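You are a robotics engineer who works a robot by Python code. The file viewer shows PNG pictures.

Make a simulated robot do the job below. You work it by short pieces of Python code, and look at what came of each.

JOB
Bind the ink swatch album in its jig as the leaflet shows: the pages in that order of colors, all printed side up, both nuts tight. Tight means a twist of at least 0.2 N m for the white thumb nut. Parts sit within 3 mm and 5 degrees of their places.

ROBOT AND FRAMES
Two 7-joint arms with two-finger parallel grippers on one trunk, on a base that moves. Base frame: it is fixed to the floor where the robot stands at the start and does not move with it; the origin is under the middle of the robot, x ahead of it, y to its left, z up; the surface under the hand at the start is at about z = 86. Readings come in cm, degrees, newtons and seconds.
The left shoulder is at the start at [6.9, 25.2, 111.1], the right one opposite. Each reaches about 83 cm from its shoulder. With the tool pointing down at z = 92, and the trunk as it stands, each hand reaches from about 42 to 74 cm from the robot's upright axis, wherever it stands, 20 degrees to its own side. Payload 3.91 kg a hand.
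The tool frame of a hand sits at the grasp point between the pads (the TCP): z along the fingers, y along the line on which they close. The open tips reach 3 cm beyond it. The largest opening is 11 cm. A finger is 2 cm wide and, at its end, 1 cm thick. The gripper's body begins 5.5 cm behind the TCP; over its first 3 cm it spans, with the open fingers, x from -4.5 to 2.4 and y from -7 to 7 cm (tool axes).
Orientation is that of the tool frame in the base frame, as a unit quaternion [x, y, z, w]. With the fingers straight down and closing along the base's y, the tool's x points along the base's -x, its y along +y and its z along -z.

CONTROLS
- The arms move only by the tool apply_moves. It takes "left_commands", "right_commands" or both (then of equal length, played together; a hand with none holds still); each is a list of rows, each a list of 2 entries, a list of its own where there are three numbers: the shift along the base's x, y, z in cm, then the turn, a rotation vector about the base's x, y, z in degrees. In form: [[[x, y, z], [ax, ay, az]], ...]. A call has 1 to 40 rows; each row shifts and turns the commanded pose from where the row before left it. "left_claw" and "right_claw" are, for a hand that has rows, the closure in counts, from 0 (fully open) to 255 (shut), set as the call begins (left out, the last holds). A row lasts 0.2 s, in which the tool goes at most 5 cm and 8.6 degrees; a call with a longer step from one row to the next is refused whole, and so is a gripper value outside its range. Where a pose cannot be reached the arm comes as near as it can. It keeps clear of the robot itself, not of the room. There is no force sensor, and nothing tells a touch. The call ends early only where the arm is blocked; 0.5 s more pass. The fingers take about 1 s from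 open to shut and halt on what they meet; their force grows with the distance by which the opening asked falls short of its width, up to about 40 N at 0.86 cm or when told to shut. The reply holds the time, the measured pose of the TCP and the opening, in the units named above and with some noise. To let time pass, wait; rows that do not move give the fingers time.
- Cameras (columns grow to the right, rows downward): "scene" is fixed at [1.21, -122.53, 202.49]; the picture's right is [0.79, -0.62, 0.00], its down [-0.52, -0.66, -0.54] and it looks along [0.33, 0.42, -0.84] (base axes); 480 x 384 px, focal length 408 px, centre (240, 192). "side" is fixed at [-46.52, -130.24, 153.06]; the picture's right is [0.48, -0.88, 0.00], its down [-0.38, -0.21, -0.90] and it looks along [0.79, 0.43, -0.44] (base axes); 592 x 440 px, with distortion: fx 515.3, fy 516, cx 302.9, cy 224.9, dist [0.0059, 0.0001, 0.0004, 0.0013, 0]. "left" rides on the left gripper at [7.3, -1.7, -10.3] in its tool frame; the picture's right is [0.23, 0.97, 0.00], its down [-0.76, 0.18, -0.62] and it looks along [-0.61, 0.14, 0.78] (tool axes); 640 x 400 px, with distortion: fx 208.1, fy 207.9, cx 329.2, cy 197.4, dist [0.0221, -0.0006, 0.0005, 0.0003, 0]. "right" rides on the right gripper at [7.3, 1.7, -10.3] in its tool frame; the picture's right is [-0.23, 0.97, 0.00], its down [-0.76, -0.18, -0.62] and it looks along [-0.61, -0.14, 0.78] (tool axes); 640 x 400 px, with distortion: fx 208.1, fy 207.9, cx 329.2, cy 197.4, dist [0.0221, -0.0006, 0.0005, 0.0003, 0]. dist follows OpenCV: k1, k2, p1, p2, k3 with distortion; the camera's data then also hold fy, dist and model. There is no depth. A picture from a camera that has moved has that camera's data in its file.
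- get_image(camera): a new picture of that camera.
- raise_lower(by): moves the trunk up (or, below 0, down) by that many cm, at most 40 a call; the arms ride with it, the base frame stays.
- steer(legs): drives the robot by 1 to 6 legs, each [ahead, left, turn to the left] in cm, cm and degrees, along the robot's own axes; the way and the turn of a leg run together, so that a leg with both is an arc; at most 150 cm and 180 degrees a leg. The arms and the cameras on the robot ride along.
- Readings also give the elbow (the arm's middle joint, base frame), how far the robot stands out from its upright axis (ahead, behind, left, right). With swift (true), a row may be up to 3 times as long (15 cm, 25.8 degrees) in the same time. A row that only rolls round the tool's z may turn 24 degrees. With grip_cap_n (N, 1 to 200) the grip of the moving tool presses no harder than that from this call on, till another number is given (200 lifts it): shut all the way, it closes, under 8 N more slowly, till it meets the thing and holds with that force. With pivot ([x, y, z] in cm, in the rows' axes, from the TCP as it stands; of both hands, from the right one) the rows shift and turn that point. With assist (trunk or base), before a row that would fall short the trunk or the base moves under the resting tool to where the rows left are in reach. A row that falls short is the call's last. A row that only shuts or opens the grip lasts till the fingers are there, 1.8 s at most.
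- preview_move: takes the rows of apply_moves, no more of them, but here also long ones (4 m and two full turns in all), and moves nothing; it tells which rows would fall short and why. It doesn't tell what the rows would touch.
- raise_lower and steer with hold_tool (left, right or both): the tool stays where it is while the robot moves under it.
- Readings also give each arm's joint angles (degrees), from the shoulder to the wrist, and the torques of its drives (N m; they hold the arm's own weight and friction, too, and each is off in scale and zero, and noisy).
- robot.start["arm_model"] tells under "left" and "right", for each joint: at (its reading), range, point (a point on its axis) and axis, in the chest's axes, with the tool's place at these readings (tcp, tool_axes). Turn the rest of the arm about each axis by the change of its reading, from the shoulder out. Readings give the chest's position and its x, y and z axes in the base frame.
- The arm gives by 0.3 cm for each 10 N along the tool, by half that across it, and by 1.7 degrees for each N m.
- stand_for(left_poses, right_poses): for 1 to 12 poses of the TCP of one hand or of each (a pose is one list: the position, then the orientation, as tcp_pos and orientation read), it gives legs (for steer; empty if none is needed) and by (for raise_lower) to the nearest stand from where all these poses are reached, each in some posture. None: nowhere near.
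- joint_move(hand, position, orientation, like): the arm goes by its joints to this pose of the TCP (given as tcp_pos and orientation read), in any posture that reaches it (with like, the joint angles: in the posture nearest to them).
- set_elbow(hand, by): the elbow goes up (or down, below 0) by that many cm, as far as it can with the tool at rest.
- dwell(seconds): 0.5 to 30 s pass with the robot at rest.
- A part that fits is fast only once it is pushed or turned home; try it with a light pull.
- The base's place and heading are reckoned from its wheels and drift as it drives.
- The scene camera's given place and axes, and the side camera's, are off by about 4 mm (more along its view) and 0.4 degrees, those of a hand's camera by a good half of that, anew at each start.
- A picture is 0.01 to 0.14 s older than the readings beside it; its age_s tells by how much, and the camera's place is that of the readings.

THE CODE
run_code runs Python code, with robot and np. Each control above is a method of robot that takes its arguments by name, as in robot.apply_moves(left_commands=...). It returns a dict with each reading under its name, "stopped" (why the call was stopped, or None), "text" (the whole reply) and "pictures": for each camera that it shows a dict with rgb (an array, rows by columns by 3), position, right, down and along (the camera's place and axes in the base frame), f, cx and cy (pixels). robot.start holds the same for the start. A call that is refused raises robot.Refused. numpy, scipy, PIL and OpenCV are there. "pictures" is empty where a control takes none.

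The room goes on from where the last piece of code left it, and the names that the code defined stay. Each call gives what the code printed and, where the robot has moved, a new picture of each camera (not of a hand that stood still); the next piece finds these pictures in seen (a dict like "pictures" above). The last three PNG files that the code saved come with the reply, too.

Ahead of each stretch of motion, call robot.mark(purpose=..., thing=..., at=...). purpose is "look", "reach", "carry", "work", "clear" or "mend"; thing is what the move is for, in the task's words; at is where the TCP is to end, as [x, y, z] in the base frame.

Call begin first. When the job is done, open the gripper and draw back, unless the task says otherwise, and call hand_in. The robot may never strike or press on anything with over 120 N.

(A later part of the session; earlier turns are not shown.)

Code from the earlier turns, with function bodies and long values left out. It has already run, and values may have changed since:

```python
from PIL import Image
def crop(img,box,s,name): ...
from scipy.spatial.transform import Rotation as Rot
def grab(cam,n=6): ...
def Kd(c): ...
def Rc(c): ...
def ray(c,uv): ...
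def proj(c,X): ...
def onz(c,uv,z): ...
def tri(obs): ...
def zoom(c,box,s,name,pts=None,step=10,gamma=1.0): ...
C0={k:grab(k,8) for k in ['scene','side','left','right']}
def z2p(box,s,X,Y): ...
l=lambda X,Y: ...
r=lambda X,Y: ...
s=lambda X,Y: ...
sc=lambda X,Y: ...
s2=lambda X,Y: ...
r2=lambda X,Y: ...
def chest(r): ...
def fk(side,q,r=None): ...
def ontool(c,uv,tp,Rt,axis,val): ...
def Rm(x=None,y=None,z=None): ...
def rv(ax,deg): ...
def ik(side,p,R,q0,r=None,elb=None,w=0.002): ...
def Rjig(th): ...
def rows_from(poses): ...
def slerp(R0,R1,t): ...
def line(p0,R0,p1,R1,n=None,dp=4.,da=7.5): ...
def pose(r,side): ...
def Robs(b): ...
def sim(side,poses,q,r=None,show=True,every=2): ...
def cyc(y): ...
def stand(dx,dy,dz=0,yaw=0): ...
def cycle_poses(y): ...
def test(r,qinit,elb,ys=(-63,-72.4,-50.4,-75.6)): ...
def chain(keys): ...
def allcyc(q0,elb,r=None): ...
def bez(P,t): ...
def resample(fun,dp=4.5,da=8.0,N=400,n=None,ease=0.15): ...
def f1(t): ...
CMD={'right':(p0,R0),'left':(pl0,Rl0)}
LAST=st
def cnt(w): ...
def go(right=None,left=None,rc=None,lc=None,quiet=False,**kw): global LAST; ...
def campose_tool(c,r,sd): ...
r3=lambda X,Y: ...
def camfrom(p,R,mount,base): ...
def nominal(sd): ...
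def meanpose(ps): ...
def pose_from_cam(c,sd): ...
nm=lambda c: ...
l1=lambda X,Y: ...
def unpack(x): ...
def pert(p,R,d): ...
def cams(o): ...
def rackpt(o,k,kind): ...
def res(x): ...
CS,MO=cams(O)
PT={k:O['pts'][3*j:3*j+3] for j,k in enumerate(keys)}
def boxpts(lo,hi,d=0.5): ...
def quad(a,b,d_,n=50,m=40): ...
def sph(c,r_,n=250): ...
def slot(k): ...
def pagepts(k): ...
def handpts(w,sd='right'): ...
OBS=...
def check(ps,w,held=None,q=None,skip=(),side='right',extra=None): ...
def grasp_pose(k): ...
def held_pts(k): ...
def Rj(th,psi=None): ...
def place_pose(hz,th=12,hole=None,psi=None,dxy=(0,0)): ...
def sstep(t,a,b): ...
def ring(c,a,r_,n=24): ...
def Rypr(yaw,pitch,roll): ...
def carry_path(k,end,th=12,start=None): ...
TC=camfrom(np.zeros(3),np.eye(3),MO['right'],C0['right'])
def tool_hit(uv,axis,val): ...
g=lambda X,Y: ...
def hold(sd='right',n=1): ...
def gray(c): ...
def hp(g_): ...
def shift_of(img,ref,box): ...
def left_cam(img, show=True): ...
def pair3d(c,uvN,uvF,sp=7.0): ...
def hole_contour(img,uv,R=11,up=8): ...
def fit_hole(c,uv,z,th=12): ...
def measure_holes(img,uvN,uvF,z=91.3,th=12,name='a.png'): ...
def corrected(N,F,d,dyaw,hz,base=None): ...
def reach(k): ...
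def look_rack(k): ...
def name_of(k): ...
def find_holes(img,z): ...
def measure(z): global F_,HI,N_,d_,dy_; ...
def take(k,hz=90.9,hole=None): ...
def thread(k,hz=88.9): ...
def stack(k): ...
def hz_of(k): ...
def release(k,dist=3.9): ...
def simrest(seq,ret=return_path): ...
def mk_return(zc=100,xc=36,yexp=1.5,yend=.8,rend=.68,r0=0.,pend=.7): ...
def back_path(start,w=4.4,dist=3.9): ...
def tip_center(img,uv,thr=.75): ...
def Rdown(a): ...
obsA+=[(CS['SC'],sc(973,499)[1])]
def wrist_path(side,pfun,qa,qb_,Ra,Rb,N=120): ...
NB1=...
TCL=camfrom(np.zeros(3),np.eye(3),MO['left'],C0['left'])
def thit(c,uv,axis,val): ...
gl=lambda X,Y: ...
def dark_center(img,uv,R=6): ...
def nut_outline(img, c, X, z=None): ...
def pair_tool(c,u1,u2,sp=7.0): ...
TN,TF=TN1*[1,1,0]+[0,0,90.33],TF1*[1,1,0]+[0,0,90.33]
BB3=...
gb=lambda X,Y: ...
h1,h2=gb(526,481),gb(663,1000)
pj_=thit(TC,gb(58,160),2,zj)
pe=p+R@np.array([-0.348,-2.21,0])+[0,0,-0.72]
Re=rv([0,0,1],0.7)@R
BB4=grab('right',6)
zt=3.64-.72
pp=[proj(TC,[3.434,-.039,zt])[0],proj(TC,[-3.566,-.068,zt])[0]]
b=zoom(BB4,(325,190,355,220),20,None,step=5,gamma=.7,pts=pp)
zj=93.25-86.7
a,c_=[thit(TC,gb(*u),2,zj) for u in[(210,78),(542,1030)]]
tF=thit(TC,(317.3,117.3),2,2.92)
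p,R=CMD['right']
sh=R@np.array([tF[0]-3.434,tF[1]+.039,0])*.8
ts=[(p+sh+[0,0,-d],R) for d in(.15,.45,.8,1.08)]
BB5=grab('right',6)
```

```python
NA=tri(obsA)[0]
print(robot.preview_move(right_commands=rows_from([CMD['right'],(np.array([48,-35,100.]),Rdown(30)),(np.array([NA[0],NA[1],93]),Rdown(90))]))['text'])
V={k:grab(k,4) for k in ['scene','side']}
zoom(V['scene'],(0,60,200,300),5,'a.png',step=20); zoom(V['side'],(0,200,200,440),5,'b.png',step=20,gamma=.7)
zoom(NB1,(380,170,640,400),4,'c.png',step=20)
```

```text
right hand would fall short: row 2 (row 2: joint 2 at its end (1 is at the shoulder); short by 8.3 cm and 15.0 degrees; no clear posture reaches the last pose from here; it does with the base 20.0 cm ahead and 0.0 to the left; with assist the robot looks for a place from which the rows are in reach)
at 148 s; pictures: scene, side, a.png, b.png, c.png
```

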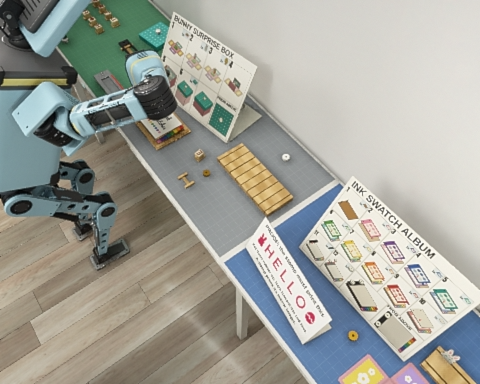

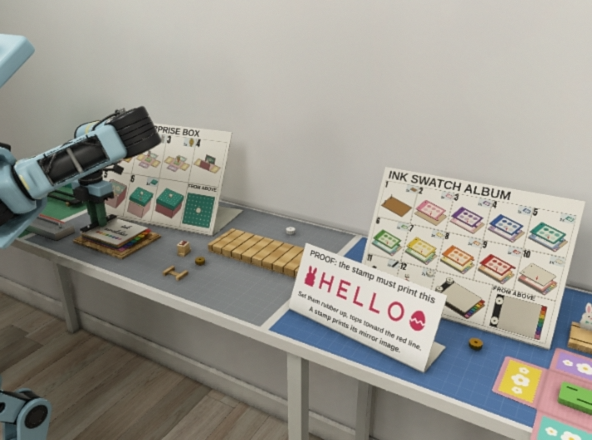

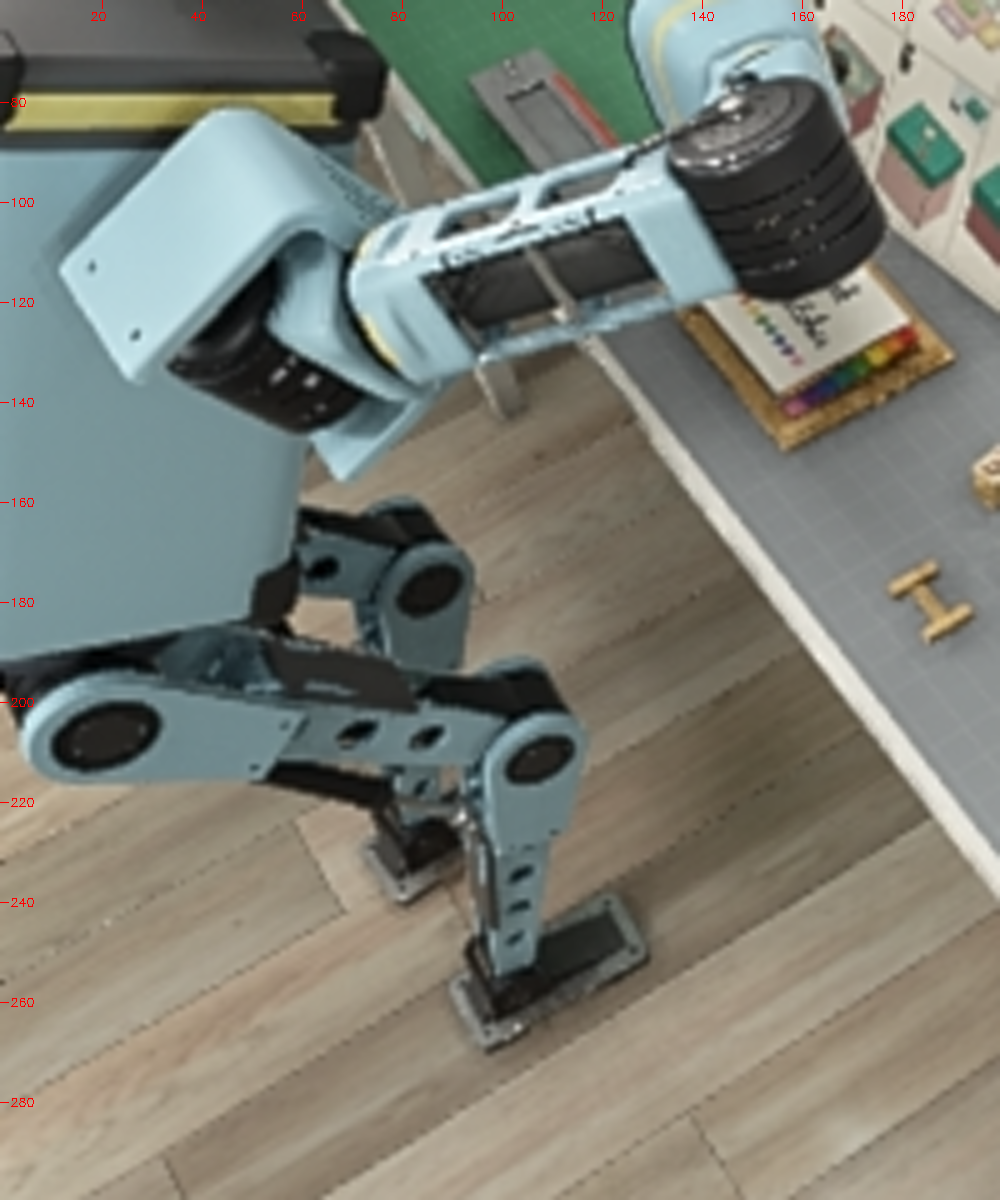

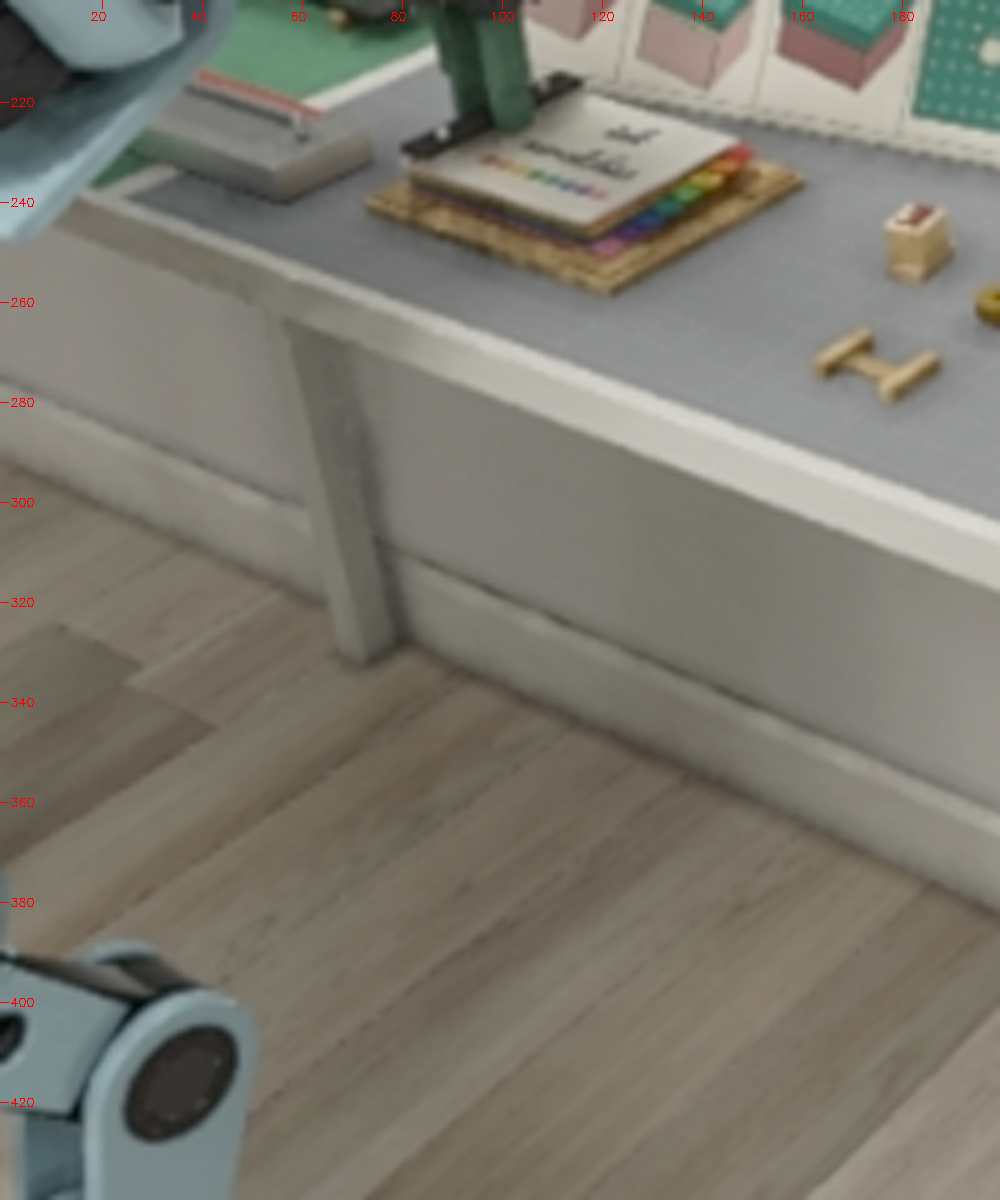

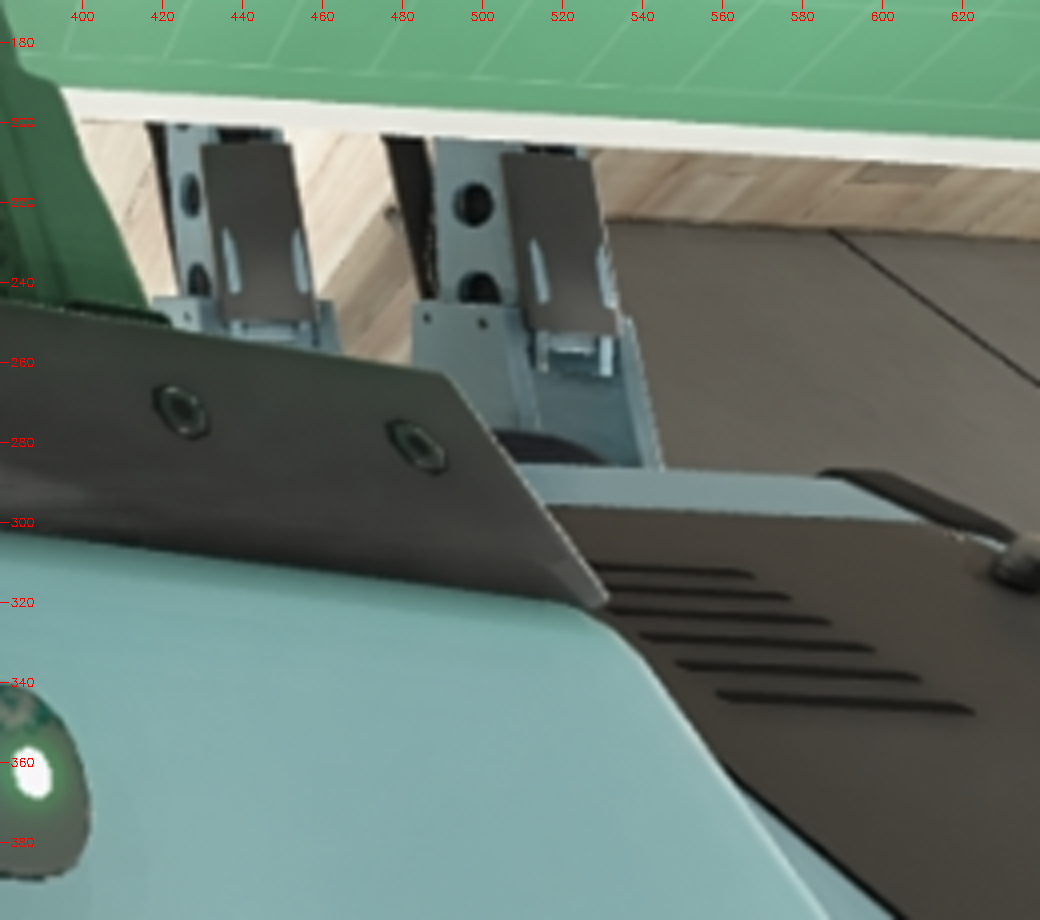

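```python
print('knee',tri([(CS['SC'],z2p((0,60),5,541,760)),(CS['S'],z2p((0,200),5,180,1083))]))
print('toe',onz(CS['SC'],z2p((0,60),5,650,950),2),'table legs',onz(CS['SC'],z2p((0,60),5,510,415),0),onz(CS['S'],z2p((0,200),5,360,665),0))
def ony(c,uv,y): v=ray(c,uv); return c['position']+v*(y-c['position'][1])/v[1]
print('torso lower front',ony(CS['SC'],z2p((0,60),5,298,570),-14),'upper front',ony(CS['SC'],z2p((0,60),5,380,90),-14),'head chin',ony(CS['SC'],(46,56),-8),ony(CS['S'],(34,52),-8))
def standr(dx,dy,yaw=0): return stand(dx,dy,0,yaw)
qn=np.array(LAST['right_joint angles']); W=(np.array([50,-46,99.]),Rdown(60))
ret=chain([CMD['right'],(CMD['right'][0]+[0,0,4],CMD['right'][1]),(np.array([44,-28,99.]),Rdown(25)),W])
qw=sim('right',ret,qn,LAST,show=False)[-1]; print('wait',qw.round(0))
for dx,dy in[(13,0),(14,-3),(12,-5)]:
    rs=standr(dx,dy); W2=(W[0]+[dx,dy,0],W[1])
    a=chain([W2,(np.array([NA[0],NA[1],94]),Rdown(120)),(np.array([NA[0],NA[1],89.6]),Rdown(120))]); qa=sim('right',a,qw,rs,show=False)
    b=chain([a[-1],a[-3],(np.array([50,-48,97.]),Rdown(170)),(np.array([44.2,-15.8,95]),Rdown(240)),(np.array([44.2,-15.8,92.5]),Rdown(240))]); qb2=sim('right',b,qa[-1],rs,show=False)
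    print(dx,dy,'A',qa[-1].round(0),'F',qb2[-1].round(0),'err',np.linalg.norm(fk('right',qa[-1],rs)[0]-a[-1][0]).round(2),np.linalg.norm(fk('right',qb2[-1],rs)[0]-b[-1][0]).round(2),'elb',fk('right',qb2[-1],rs)[2][3].round(0))
```

```text
knee (array([  9.297, -15.562,  44.098]), [array([0.2, 0.1]), array([-0.2, -0. ])])
toe [  9.564 -15.042   2.   ] table legs [32.343 61.99   0.   ] [73.515 61.544  0.   ]
torso lower front [  0.91  -14.     79.387] upper front [ 20.418 -14.    114.405] head chin [ 16.09   -8.    120.884] [ 37.731  -8.    135.634]
wait [-31. 112.  62.  93. -79.  90. -37.]
13 0 A [ -51.  120.   63.   48.  -74.   80. -135.] F [ -42.  137.   72.  143.  -86.   76. -143.] err 0.0 0.0 elb [ 45. -46. 119.]
14 -3 A [ -47.  116.   62.   61.  -77.   79. -126.] F [ -42.  144.   72.  142.  -85.   74. -136.] err 0.0 0.0 elb [ 48. -45. 120.]
12 -5 A [ -49.  120.   63.   59.  -76.   79. -125.] F [ -47.  147.   78.  137.  -86.   78. -138.] err 0.0 0.0 elb [ 48. -46. 117.]
at 148 s; pictures: none, as the robot has not moved
```

```python
OBS.pop('bar'); OBS['rest']=boxpts([32.3,-52.3,86],[35.8,-46.6,87.3]); OBS['album']=boxpts([35,-30.5,87],[46.6,-14.3,89.5])
p,R=CMD['right']; W=(np.array([50,-47,99.]),Rdown(60))
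ps=[CMD['right']]+resample(lambda t:(bez([p,p+[0,0,7],p+[1,-5,8],W[0]],t),slerp(R,W[1],sstep(t,.2,1))),dp=4,N=200)
qs=check(ps,4.6); print(np.array([a for a,b in ps]).round(1).tolist())
txt=robot.preview_move(right_commands=rows_from(ps))['text']; print(txt)
if txt=='every row is in reach':
    robot.mark(purpose='clear',thing='clamp bar',at=list(W[0]))
    go(right=ps,rc=cnt(4.6))
    SB={k:grab(k,10) for k in ['scene','side']}
    zoom(SB['side'],(70,205,165,265),14,'a.png',step=5,gamma=.8); zoom(SB['scene'],(125,92,195,155),16,'b.png',step=5)
```

```text
n 14 close: {('hand', 'jig'): (1.9, 0), ('hand', 'album'): (0.3, 1)}
  q end [-31. 111.  63.  92. -80.  90. -39.] margin [30.  5. 82. 19. 84. 25. 92.] step 14.0 ikerr 0.00
[[40.5, -15.8, 92.2], [40.5, -15.8, 92.2], [40.6, -15.9, 93.2], [40.8, -16.8, 96.1], [41.3, -18.9, 97.8], [41.9, -20.8, 98.5], [42.5, -22.8, 98.9], [43.2, -25.2, 99.2], [44.0, -28.1, 99.4], [45.1, -31.7, 99.4], [46.3, -35.5, 99.4], [47.5, -39.3, 99.3], [48.7, -43.1, 99.2], [49.7, -46.0, 99.0], [50.0, -47.0, 99.0]]
every row is in reach
right [ 50.09 -46.99  99.05] dp [0.09 0.01 0.05] dR [0.14 0.21 0.  ] w 4.61 q [-29.7, 111.9, 61.0, 91.7, -78.7, 90.1, -39.3] tq [15.03, 6.31, 8.06, -2.11, -0.23, -0.18, 0.23] t 151.3
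at 151 s; pictures: scene, right, side, a.png, b.png
```

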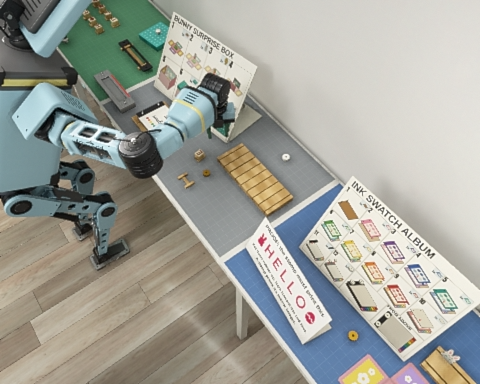

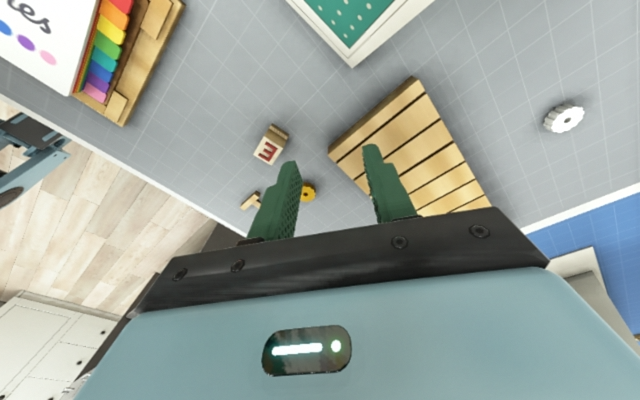

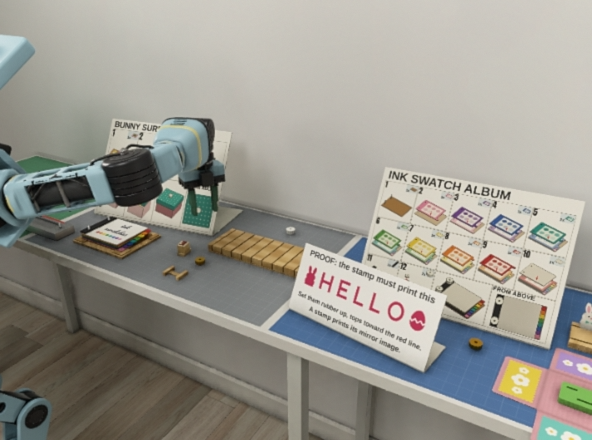

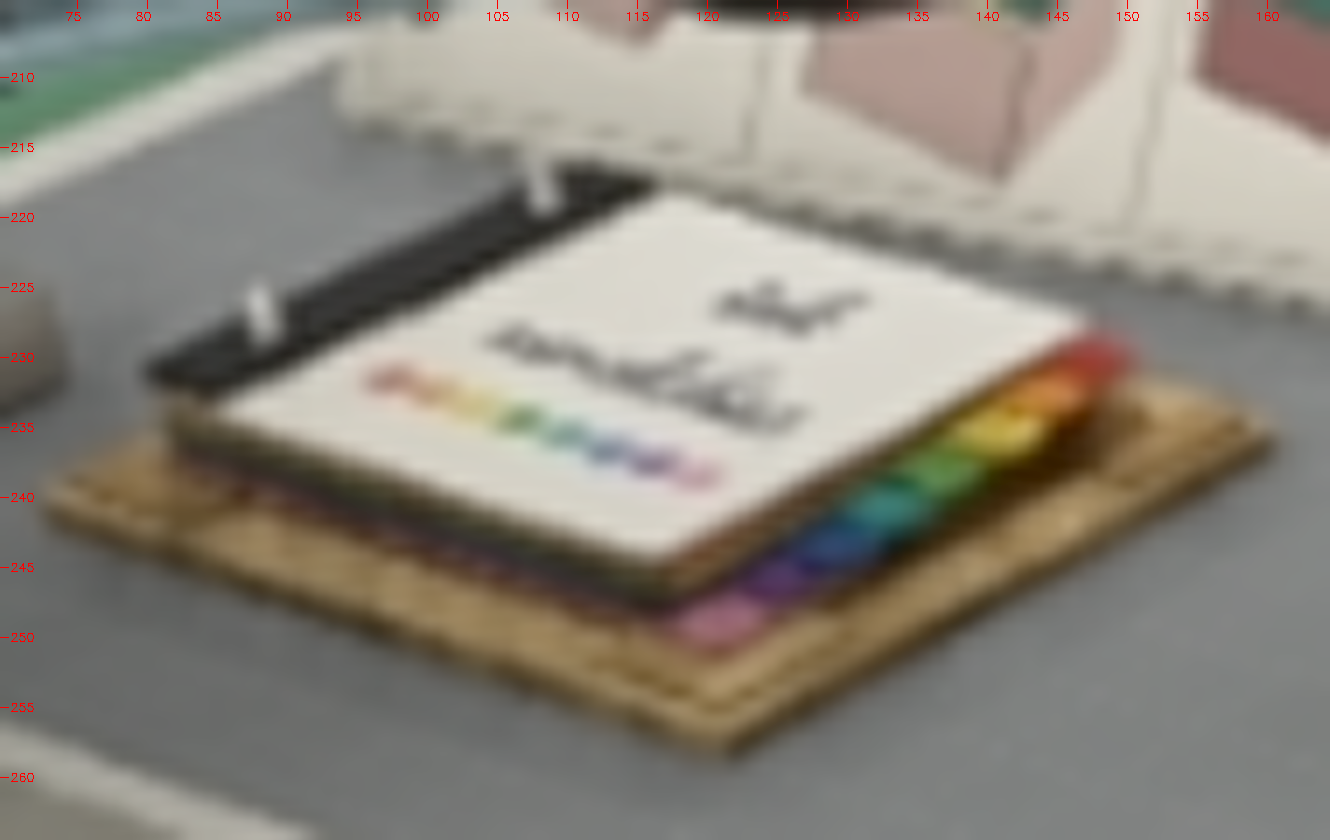

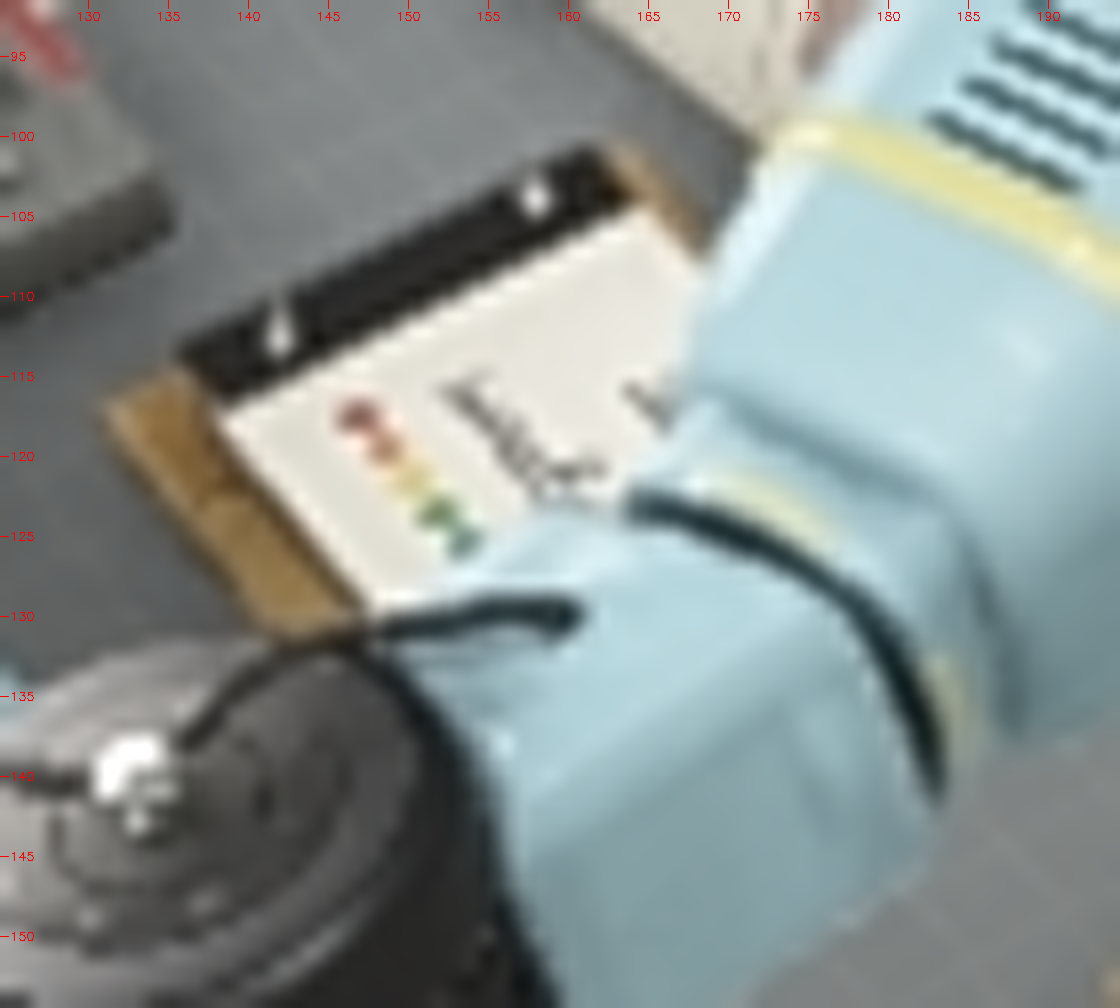

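```python
p,R=CMD['left']; pe=p+R@np.array([-0.06,0.115,0]); pe[2]=89.52; Re=rv([0,0,1],14)@R
robot.mark(purpose='reach',thing='white thumb nut',at=list(pe))
go(left=resample(lambda t:(p+(pe-p)*np.array([min(1,t*1.6),min(1,t*1.6),t]),slerp(R,Re,min(1,t*1.3))),dp=1.4,ease=.3,N=50))
NB2=grab('left',6); zoom(NB2,(270,120,400,230),9,'a.png',gamma=1.2)
uv2=dark_center(NB2,proj(TCL,[0,-.05,2.0])[0],7)
for zt in (1.9,2.0,2.1):
    X=thit(TCL,uv2,2,zt); print(X,nut_outline(NB2,TCL,X))
```

```text
left [33.21 44.66 89.46] dp [-0.07  0.04 -0.06] dR [-0.01  0.23  0.24] w 4.62 q [139.2, 97.7, -113.4, 129.5, -94.1, 89.2, 36.6] tq [7.02, -3.89, 8.76, 1.58, -0.07, 0.08, -0.14] t 152.5
[ 0.072 -0.118  1.9  ] (np.float64(1.2860833333333337), np.float64(1.3430000000000009), array([0.049, 0.01 ]), np.float64(0.04041328385828813), np.float64(-14.677123340517687))
[ 0.011 -0.104  2.   ] (np.float64(1.2971666666666672), np.float64(1.3620000000000008), array([0.049, 0.01 ]), np.float64(0.0412482011524566), np.float64(-14.713415655260205))
[-0.05 -0.09  2.1 ] (np.float64(1.3075000000000006), np.float64(1.3720000000000008), array([0.05, 0.01]), np.float64(0.04142673632607305), np.float64(-14.692026756975402))
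at 153 s; pictures: scene, left, side, a.png
```

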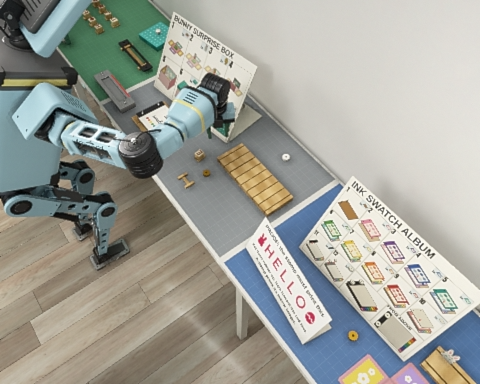

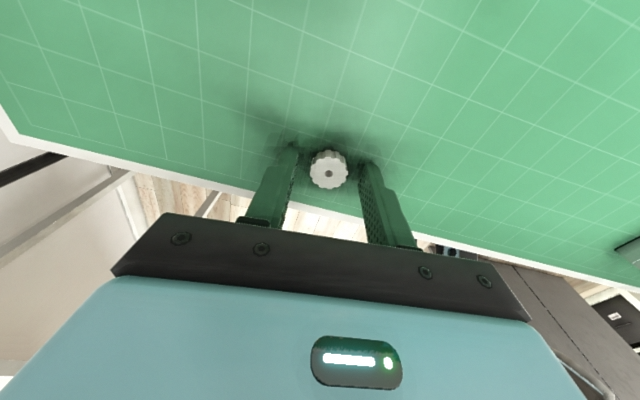

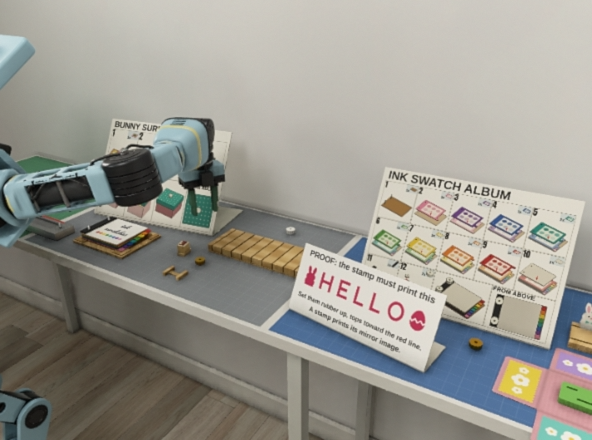

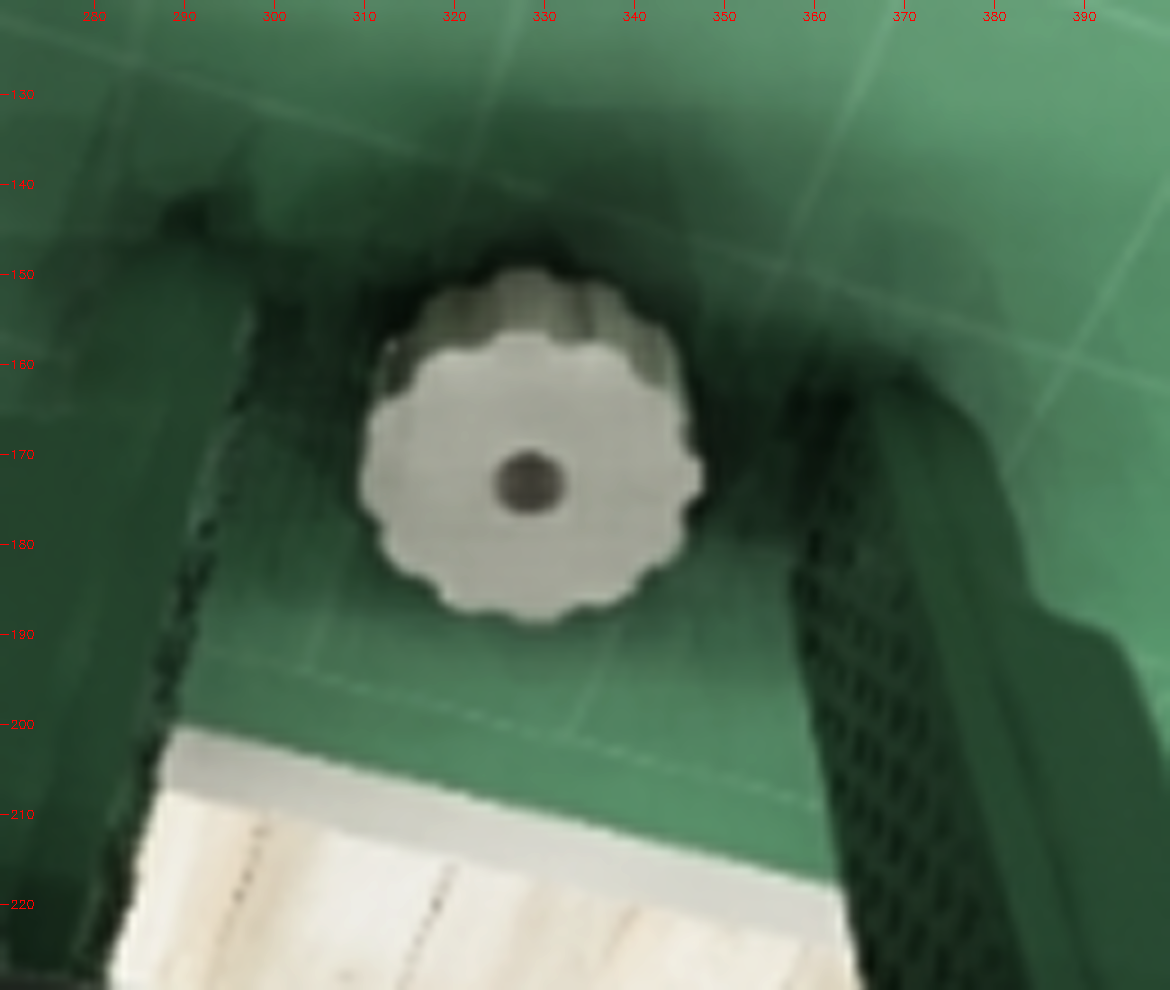

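```python
robot.mark(purpose='reach',thing='white thumb nut',at=list(CMD['left'][0]))
go(left=hold('left'),lc=255,grip_cap_n=28)
NB3=grab('left',6); zoom(NB3,(270,120,400,230),7,'a.png',gamma=1.2)
uv3=dark_center(NB3,proj(TCL,[0,-.05,2.0])[0],7); NUTL=thit(TCL,uv3,2,2.0); print(NUTL,nut_outline(NB3,TCL,NUTL))
p,R=CMD['left']; HD=66; pe=np.array([TN[0]-.1,TN[1],96.1]); Re=Rdown(HD)
cp=resample(lambda t:(bez([p,p+[0,0,8],p+[2,-10,9],pe+[0,12,3],pe],t),slerp(R,Re,sstep(t,.15,.9))),N=200)
qs=check(cp,2.6,side='left'); print(qs[::3].round(0))
qs=check([(pe-[0,0,3],Rdown(HD-a)) for a in range(0,331,22)],4,q=qs[-1],side='left'); print(qs[::5].round(0))
print(robot.preview_move(left_commands=rows_from(cp))['text'])
```

```text
left [33.2  44.66 89.47] dp [-0.08  0.04 -0.05] dR [-0.01  0.23  0.24] w 2.45 q [139.2, 97.7, -113.4, 129.6, -94.1, 89.2, 36.6] tq [6.92, -4.38, 8.5, 1.4, -0.02, 0.03, -0.1] t 154.1
[ 0.021 -0.033  2.   ] (np.float64(1.3214166666666671), np.float64(1.6000000000000008), array([ 0.127, -0.023]), np.float64(0.010638573015556574), np.float64(13.974480806353347))
n 17 close: {}
  q end [ 138.  -13. -100.   86.  -70.   77.  161.] margin [25. 10. 34.  6. 70. 19.  9.] step 16.0 ikerr 0.00
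[[ 139.   98. -113.  129.  -94.   89.   36.]
 [ 144.   91. -108.  133.  -86.   96.   49.]
 [ 144.   68. -106.  138.  -78.   88.   97.]
 [ 143.   40. -103.  132.  -74.   80.  136.]
 [ 142.   15. -101.  116.  -72.   76.  158.]
 [ 139.   -7. -100.   93.  -70.   77.  162.]]
n 15 close: {('hand', 'posts'): (1.5, 5), ('hand', 'album'): (0.6, 0)}
  q end [ 123.  -12.  -92.   86.  -86.   88. -166.] margin [34.  9. 44. 58. 78. 27.  6.] step 22.0 ikerr 0.00
[[ 136.  -14. -103.   86.  -72.   75.  162.]
 [ 129.  -13.  -97.   86.  -79.   81.   53.]
 [ 125.  -12.  -94.   86.  -84.   85.  -56.]
 [ 123.  -12.  -92.   86.  -86.   88. -166.]]
every row is in reach
at 154 s; pictures: scene, left, side, a.png
```

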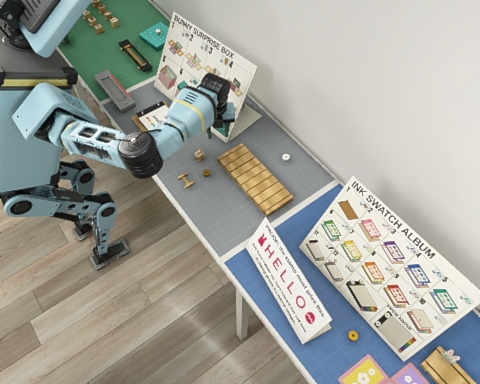

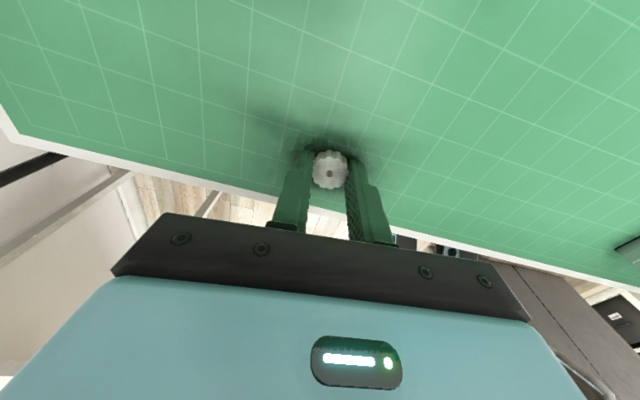

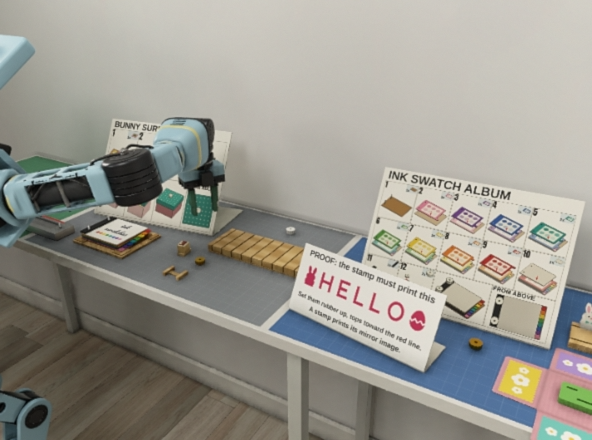

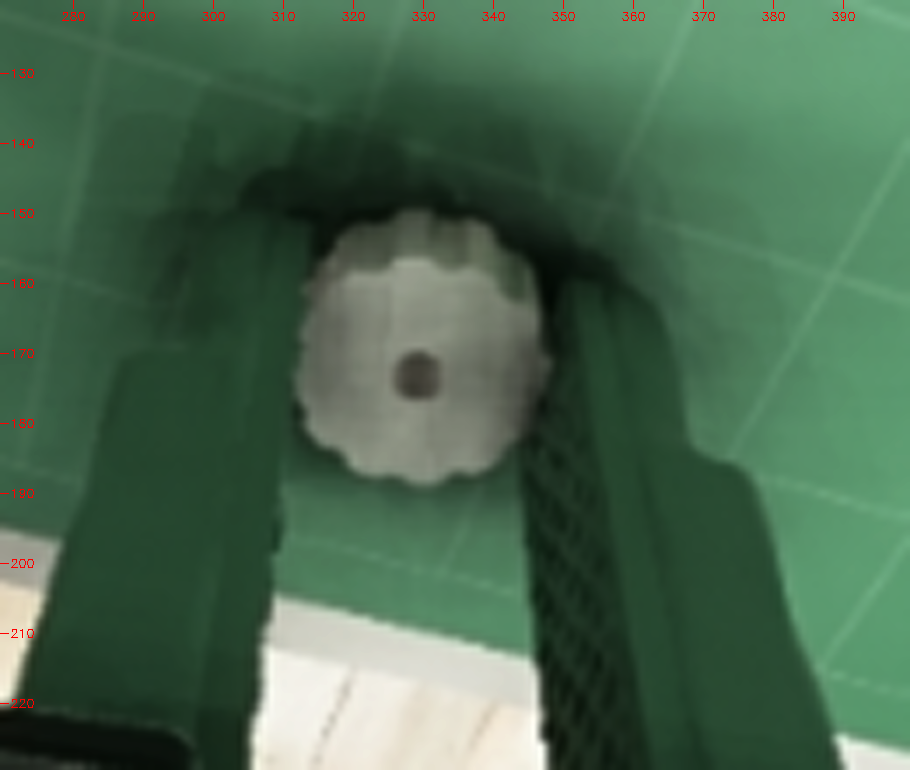

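```python
robot.mark(purpose='carry',thing='white thumb nut',at=list(pe))
go(left=cp)
NB4=grab('left',6); r4=LAST
zoom(NB4,(220,80,400,230),7,'a.png',pts=[proj(TCL,(T-pe)@Re)[0] for T in(TN,TF)])
```

```text
left [ 37.15 -15.64  96.04] dp [-0.08  0.04 -0.06] dR [-0.25  0.38  0.17] w 2.45 q [130.6, -12.4, -93.5, 85.8, -78.0, 84.6, 163.4] tq [18.37, 3.29, 9.12, -0.4, -0.08, -0.01, -0.15] t 158.6
at 159 s; pictures: scene, left, side, a.png
```

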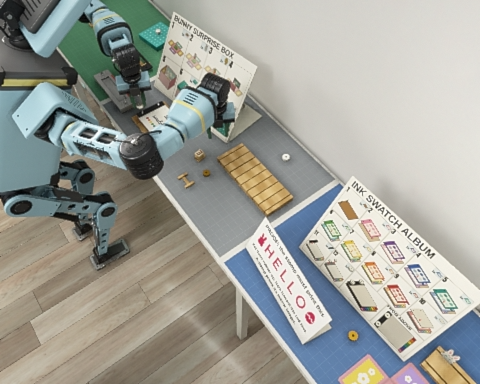

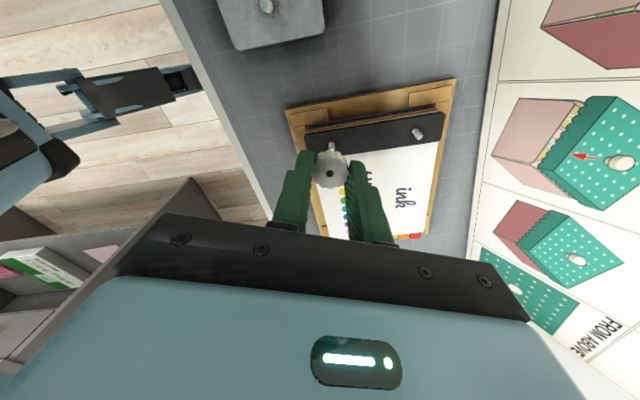

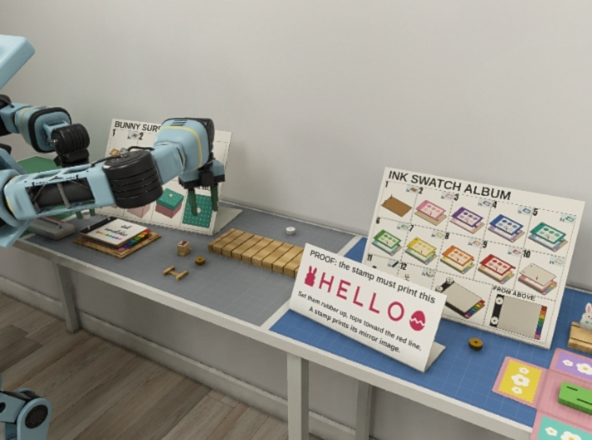

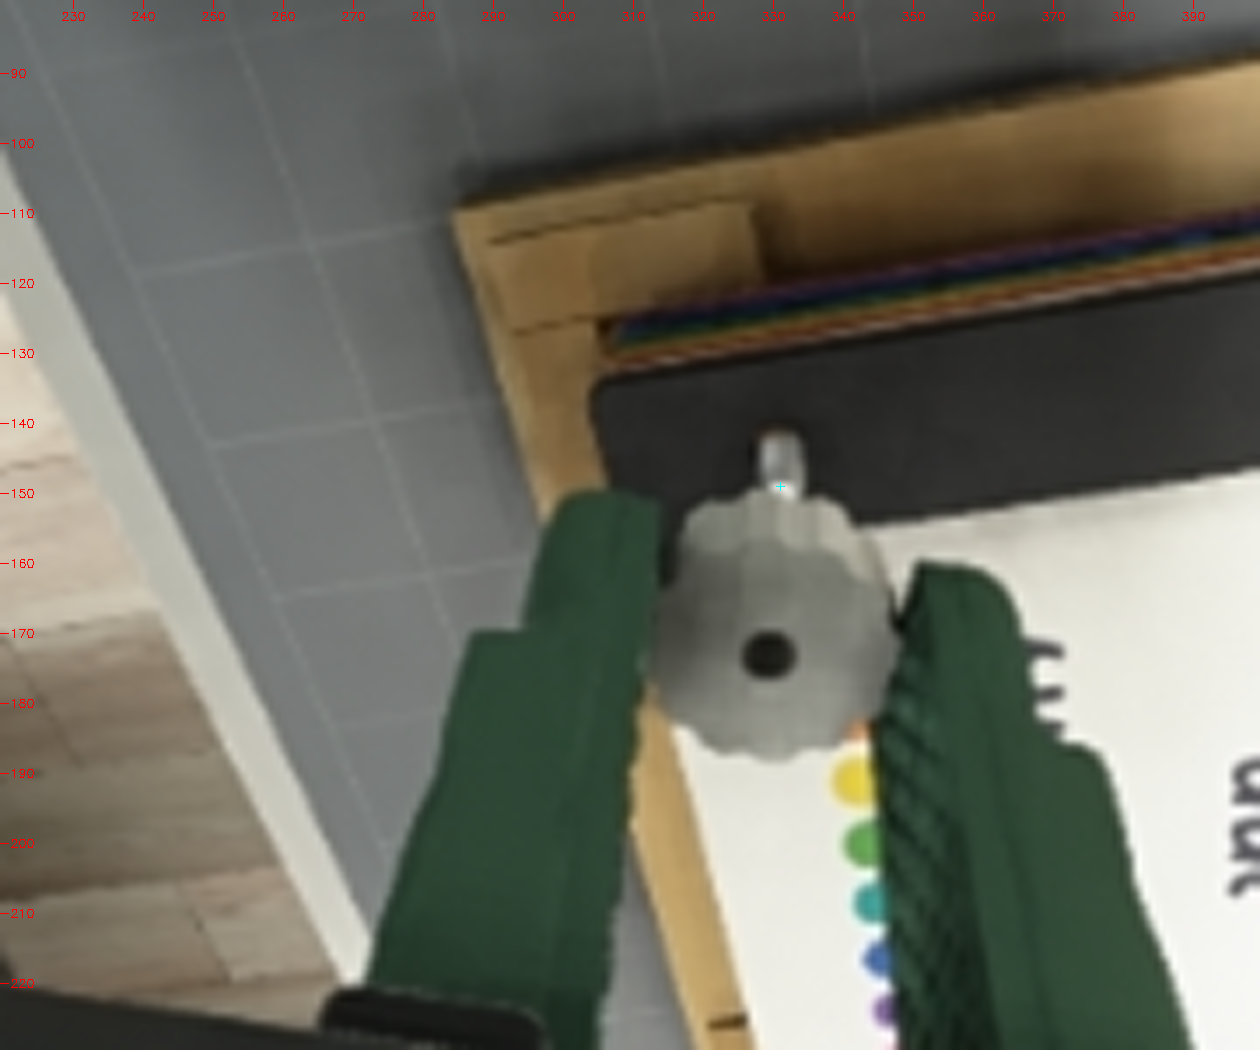

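```python
NB4=grab('left',10)
a=zoom(NB4,(319,136,344,161),24,None,step=5); b=zoom(NB4,(405,122,430,147),24,None,step=5); Image.fromarray(np.hstack([a,b])).save('a.png')
print([proj(TCL,(T-pe)@Re)[0] for T in(TN,TF)])
print(tip_center(NB4,(331.3,150)),tip_center(NB4,(419.5,136)))
p4,R4=meanpose([pose(r4,'left'),pose_from_cam(NB4,'left')]); print(p4,np.degrees(Rot.from_matrix(R4@Re.T).as_rotvec()))
```

```text
[array([330.933, 149.071]), array([418.956, 134.974])]
[331.521 149.4  ] [419.251 136.894]
[ 37.158 -15.665  96.056] [-0.225  0.304  0.171]
at 159 s; pictures: a.png
```

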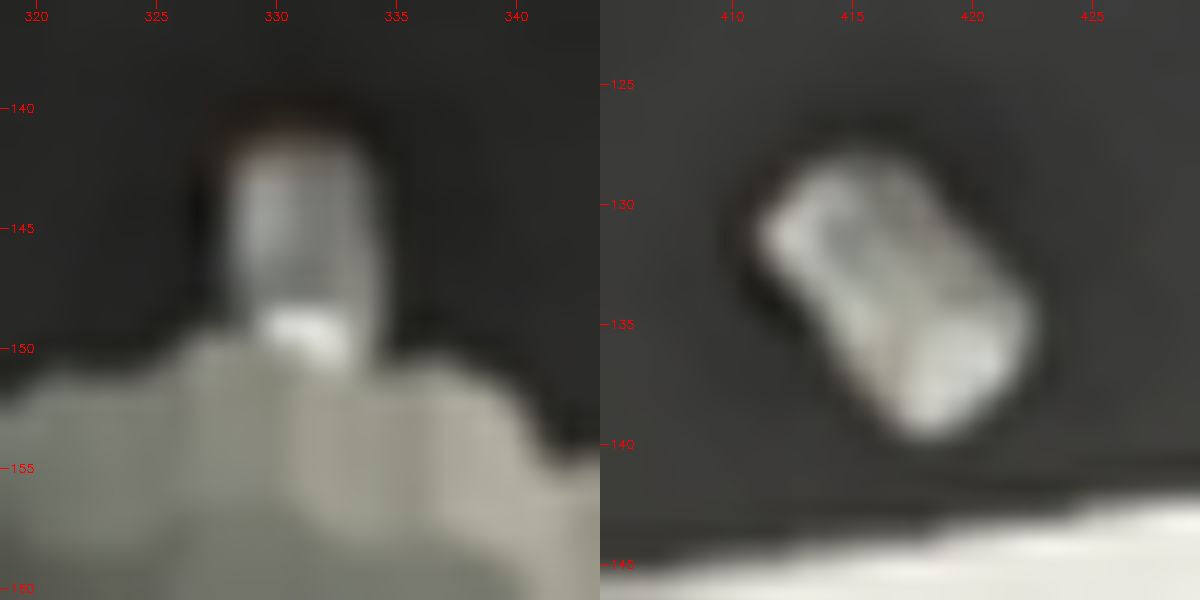

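```python
c4=camfrom(p4,R4,MO['left'],C0['left'])
tn,tf=pair3d(c4,(331.3,150.0),(419.6,136.6)); print('tips',tn,tf,np.degrees(np.arctan2(*(tf-tn)[[1,0]])))
print('at 90.33',onz(c4,(331.3,150.0),90.33),onz(c4,(419.6,136.6),90.33))
NUTL=thit(TCL,dark_center(NB4,uv3,7),2,2.0); print(NUTL,'nut bottom centre',p4+R4@(NUTL+[0,0,1.1]))
print('bar base',pair3d(c4,(330.9,143.3),(414.6,131.0)))
```

```text
tips [ 37.248 -15.739  90.36 ] [ 44.246 -15.912  90.36 ] -1.4207782101876405
at 90.33 [ 37.246 -15.753  90.33 ] [ 44.257 -15.927  90.33 ]
[ 0.065 -0.105  2.   ] nut bottom centre [ 37.072 -15.575  92.956]
bar base (array([ 37.228, -15.679,  89.186]), array([ 44.224, -15.914,  89.186]))
at 159 s; pictures: none, as the robot has not moved
```

```python
NUTL=thit(TCL,(329.15,173.2),2,2.0); print(NUTL)
nb_=p4+R4@(NUTL+[0,0,1.2]); d=tn-nb_; print(d); SPAN=tf-tn
p,R=CMD['left']; pe=p+[d[0],d[1],0]; pe[2]=93.9
robot.mark(purpose='carry',thing='white thumb nut',at=list(pe))
go(left=resample(lambda t:(p+(pe-p)*np.array([min(1,t*1.6),min(1,t*1.6),t]),R),dp=1.0,ease=.3,N=50))
NB5=grab('left',10); r5=LAST
ex=proj(TCL,(tf-(p4+pe-p))@R4)[0]; print(ex)
x0,y0=int(ex[0])-14,int(ex[1])-14
a=zoom(NB5,(x0,y0,x0+25,y0+25),24,None,step=5,pts=[ex]); b=zoom(NB5,(300,140,360,200),10,None,step=10); Image.fromarray(np.hstack([b,a])).save('a.png')
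S5=grab('side',10); zoom(S5,(70,195,125,245),16,'b.png',step=5,gamma=.8)
```

```text
[ 0.027 -0.053  2.   ]
[ 0.145 -0.108 -2.496]
left [ 37.3  -15.74  93.95] dp [-0.08  0.05  0.05] dR [-0.28  0.23  0.08] w 2.45 q [128.8, -12.8, -95.6, 85.6, -79.7, 82.9, 163.4] tq [17.53, 2.49, 9.19, -0.1, -0.06, 0.03, -0.07] t 159.8
[428.024 148.091]
at 160 s; pictures: scene, left, side, a.png, b.png
```

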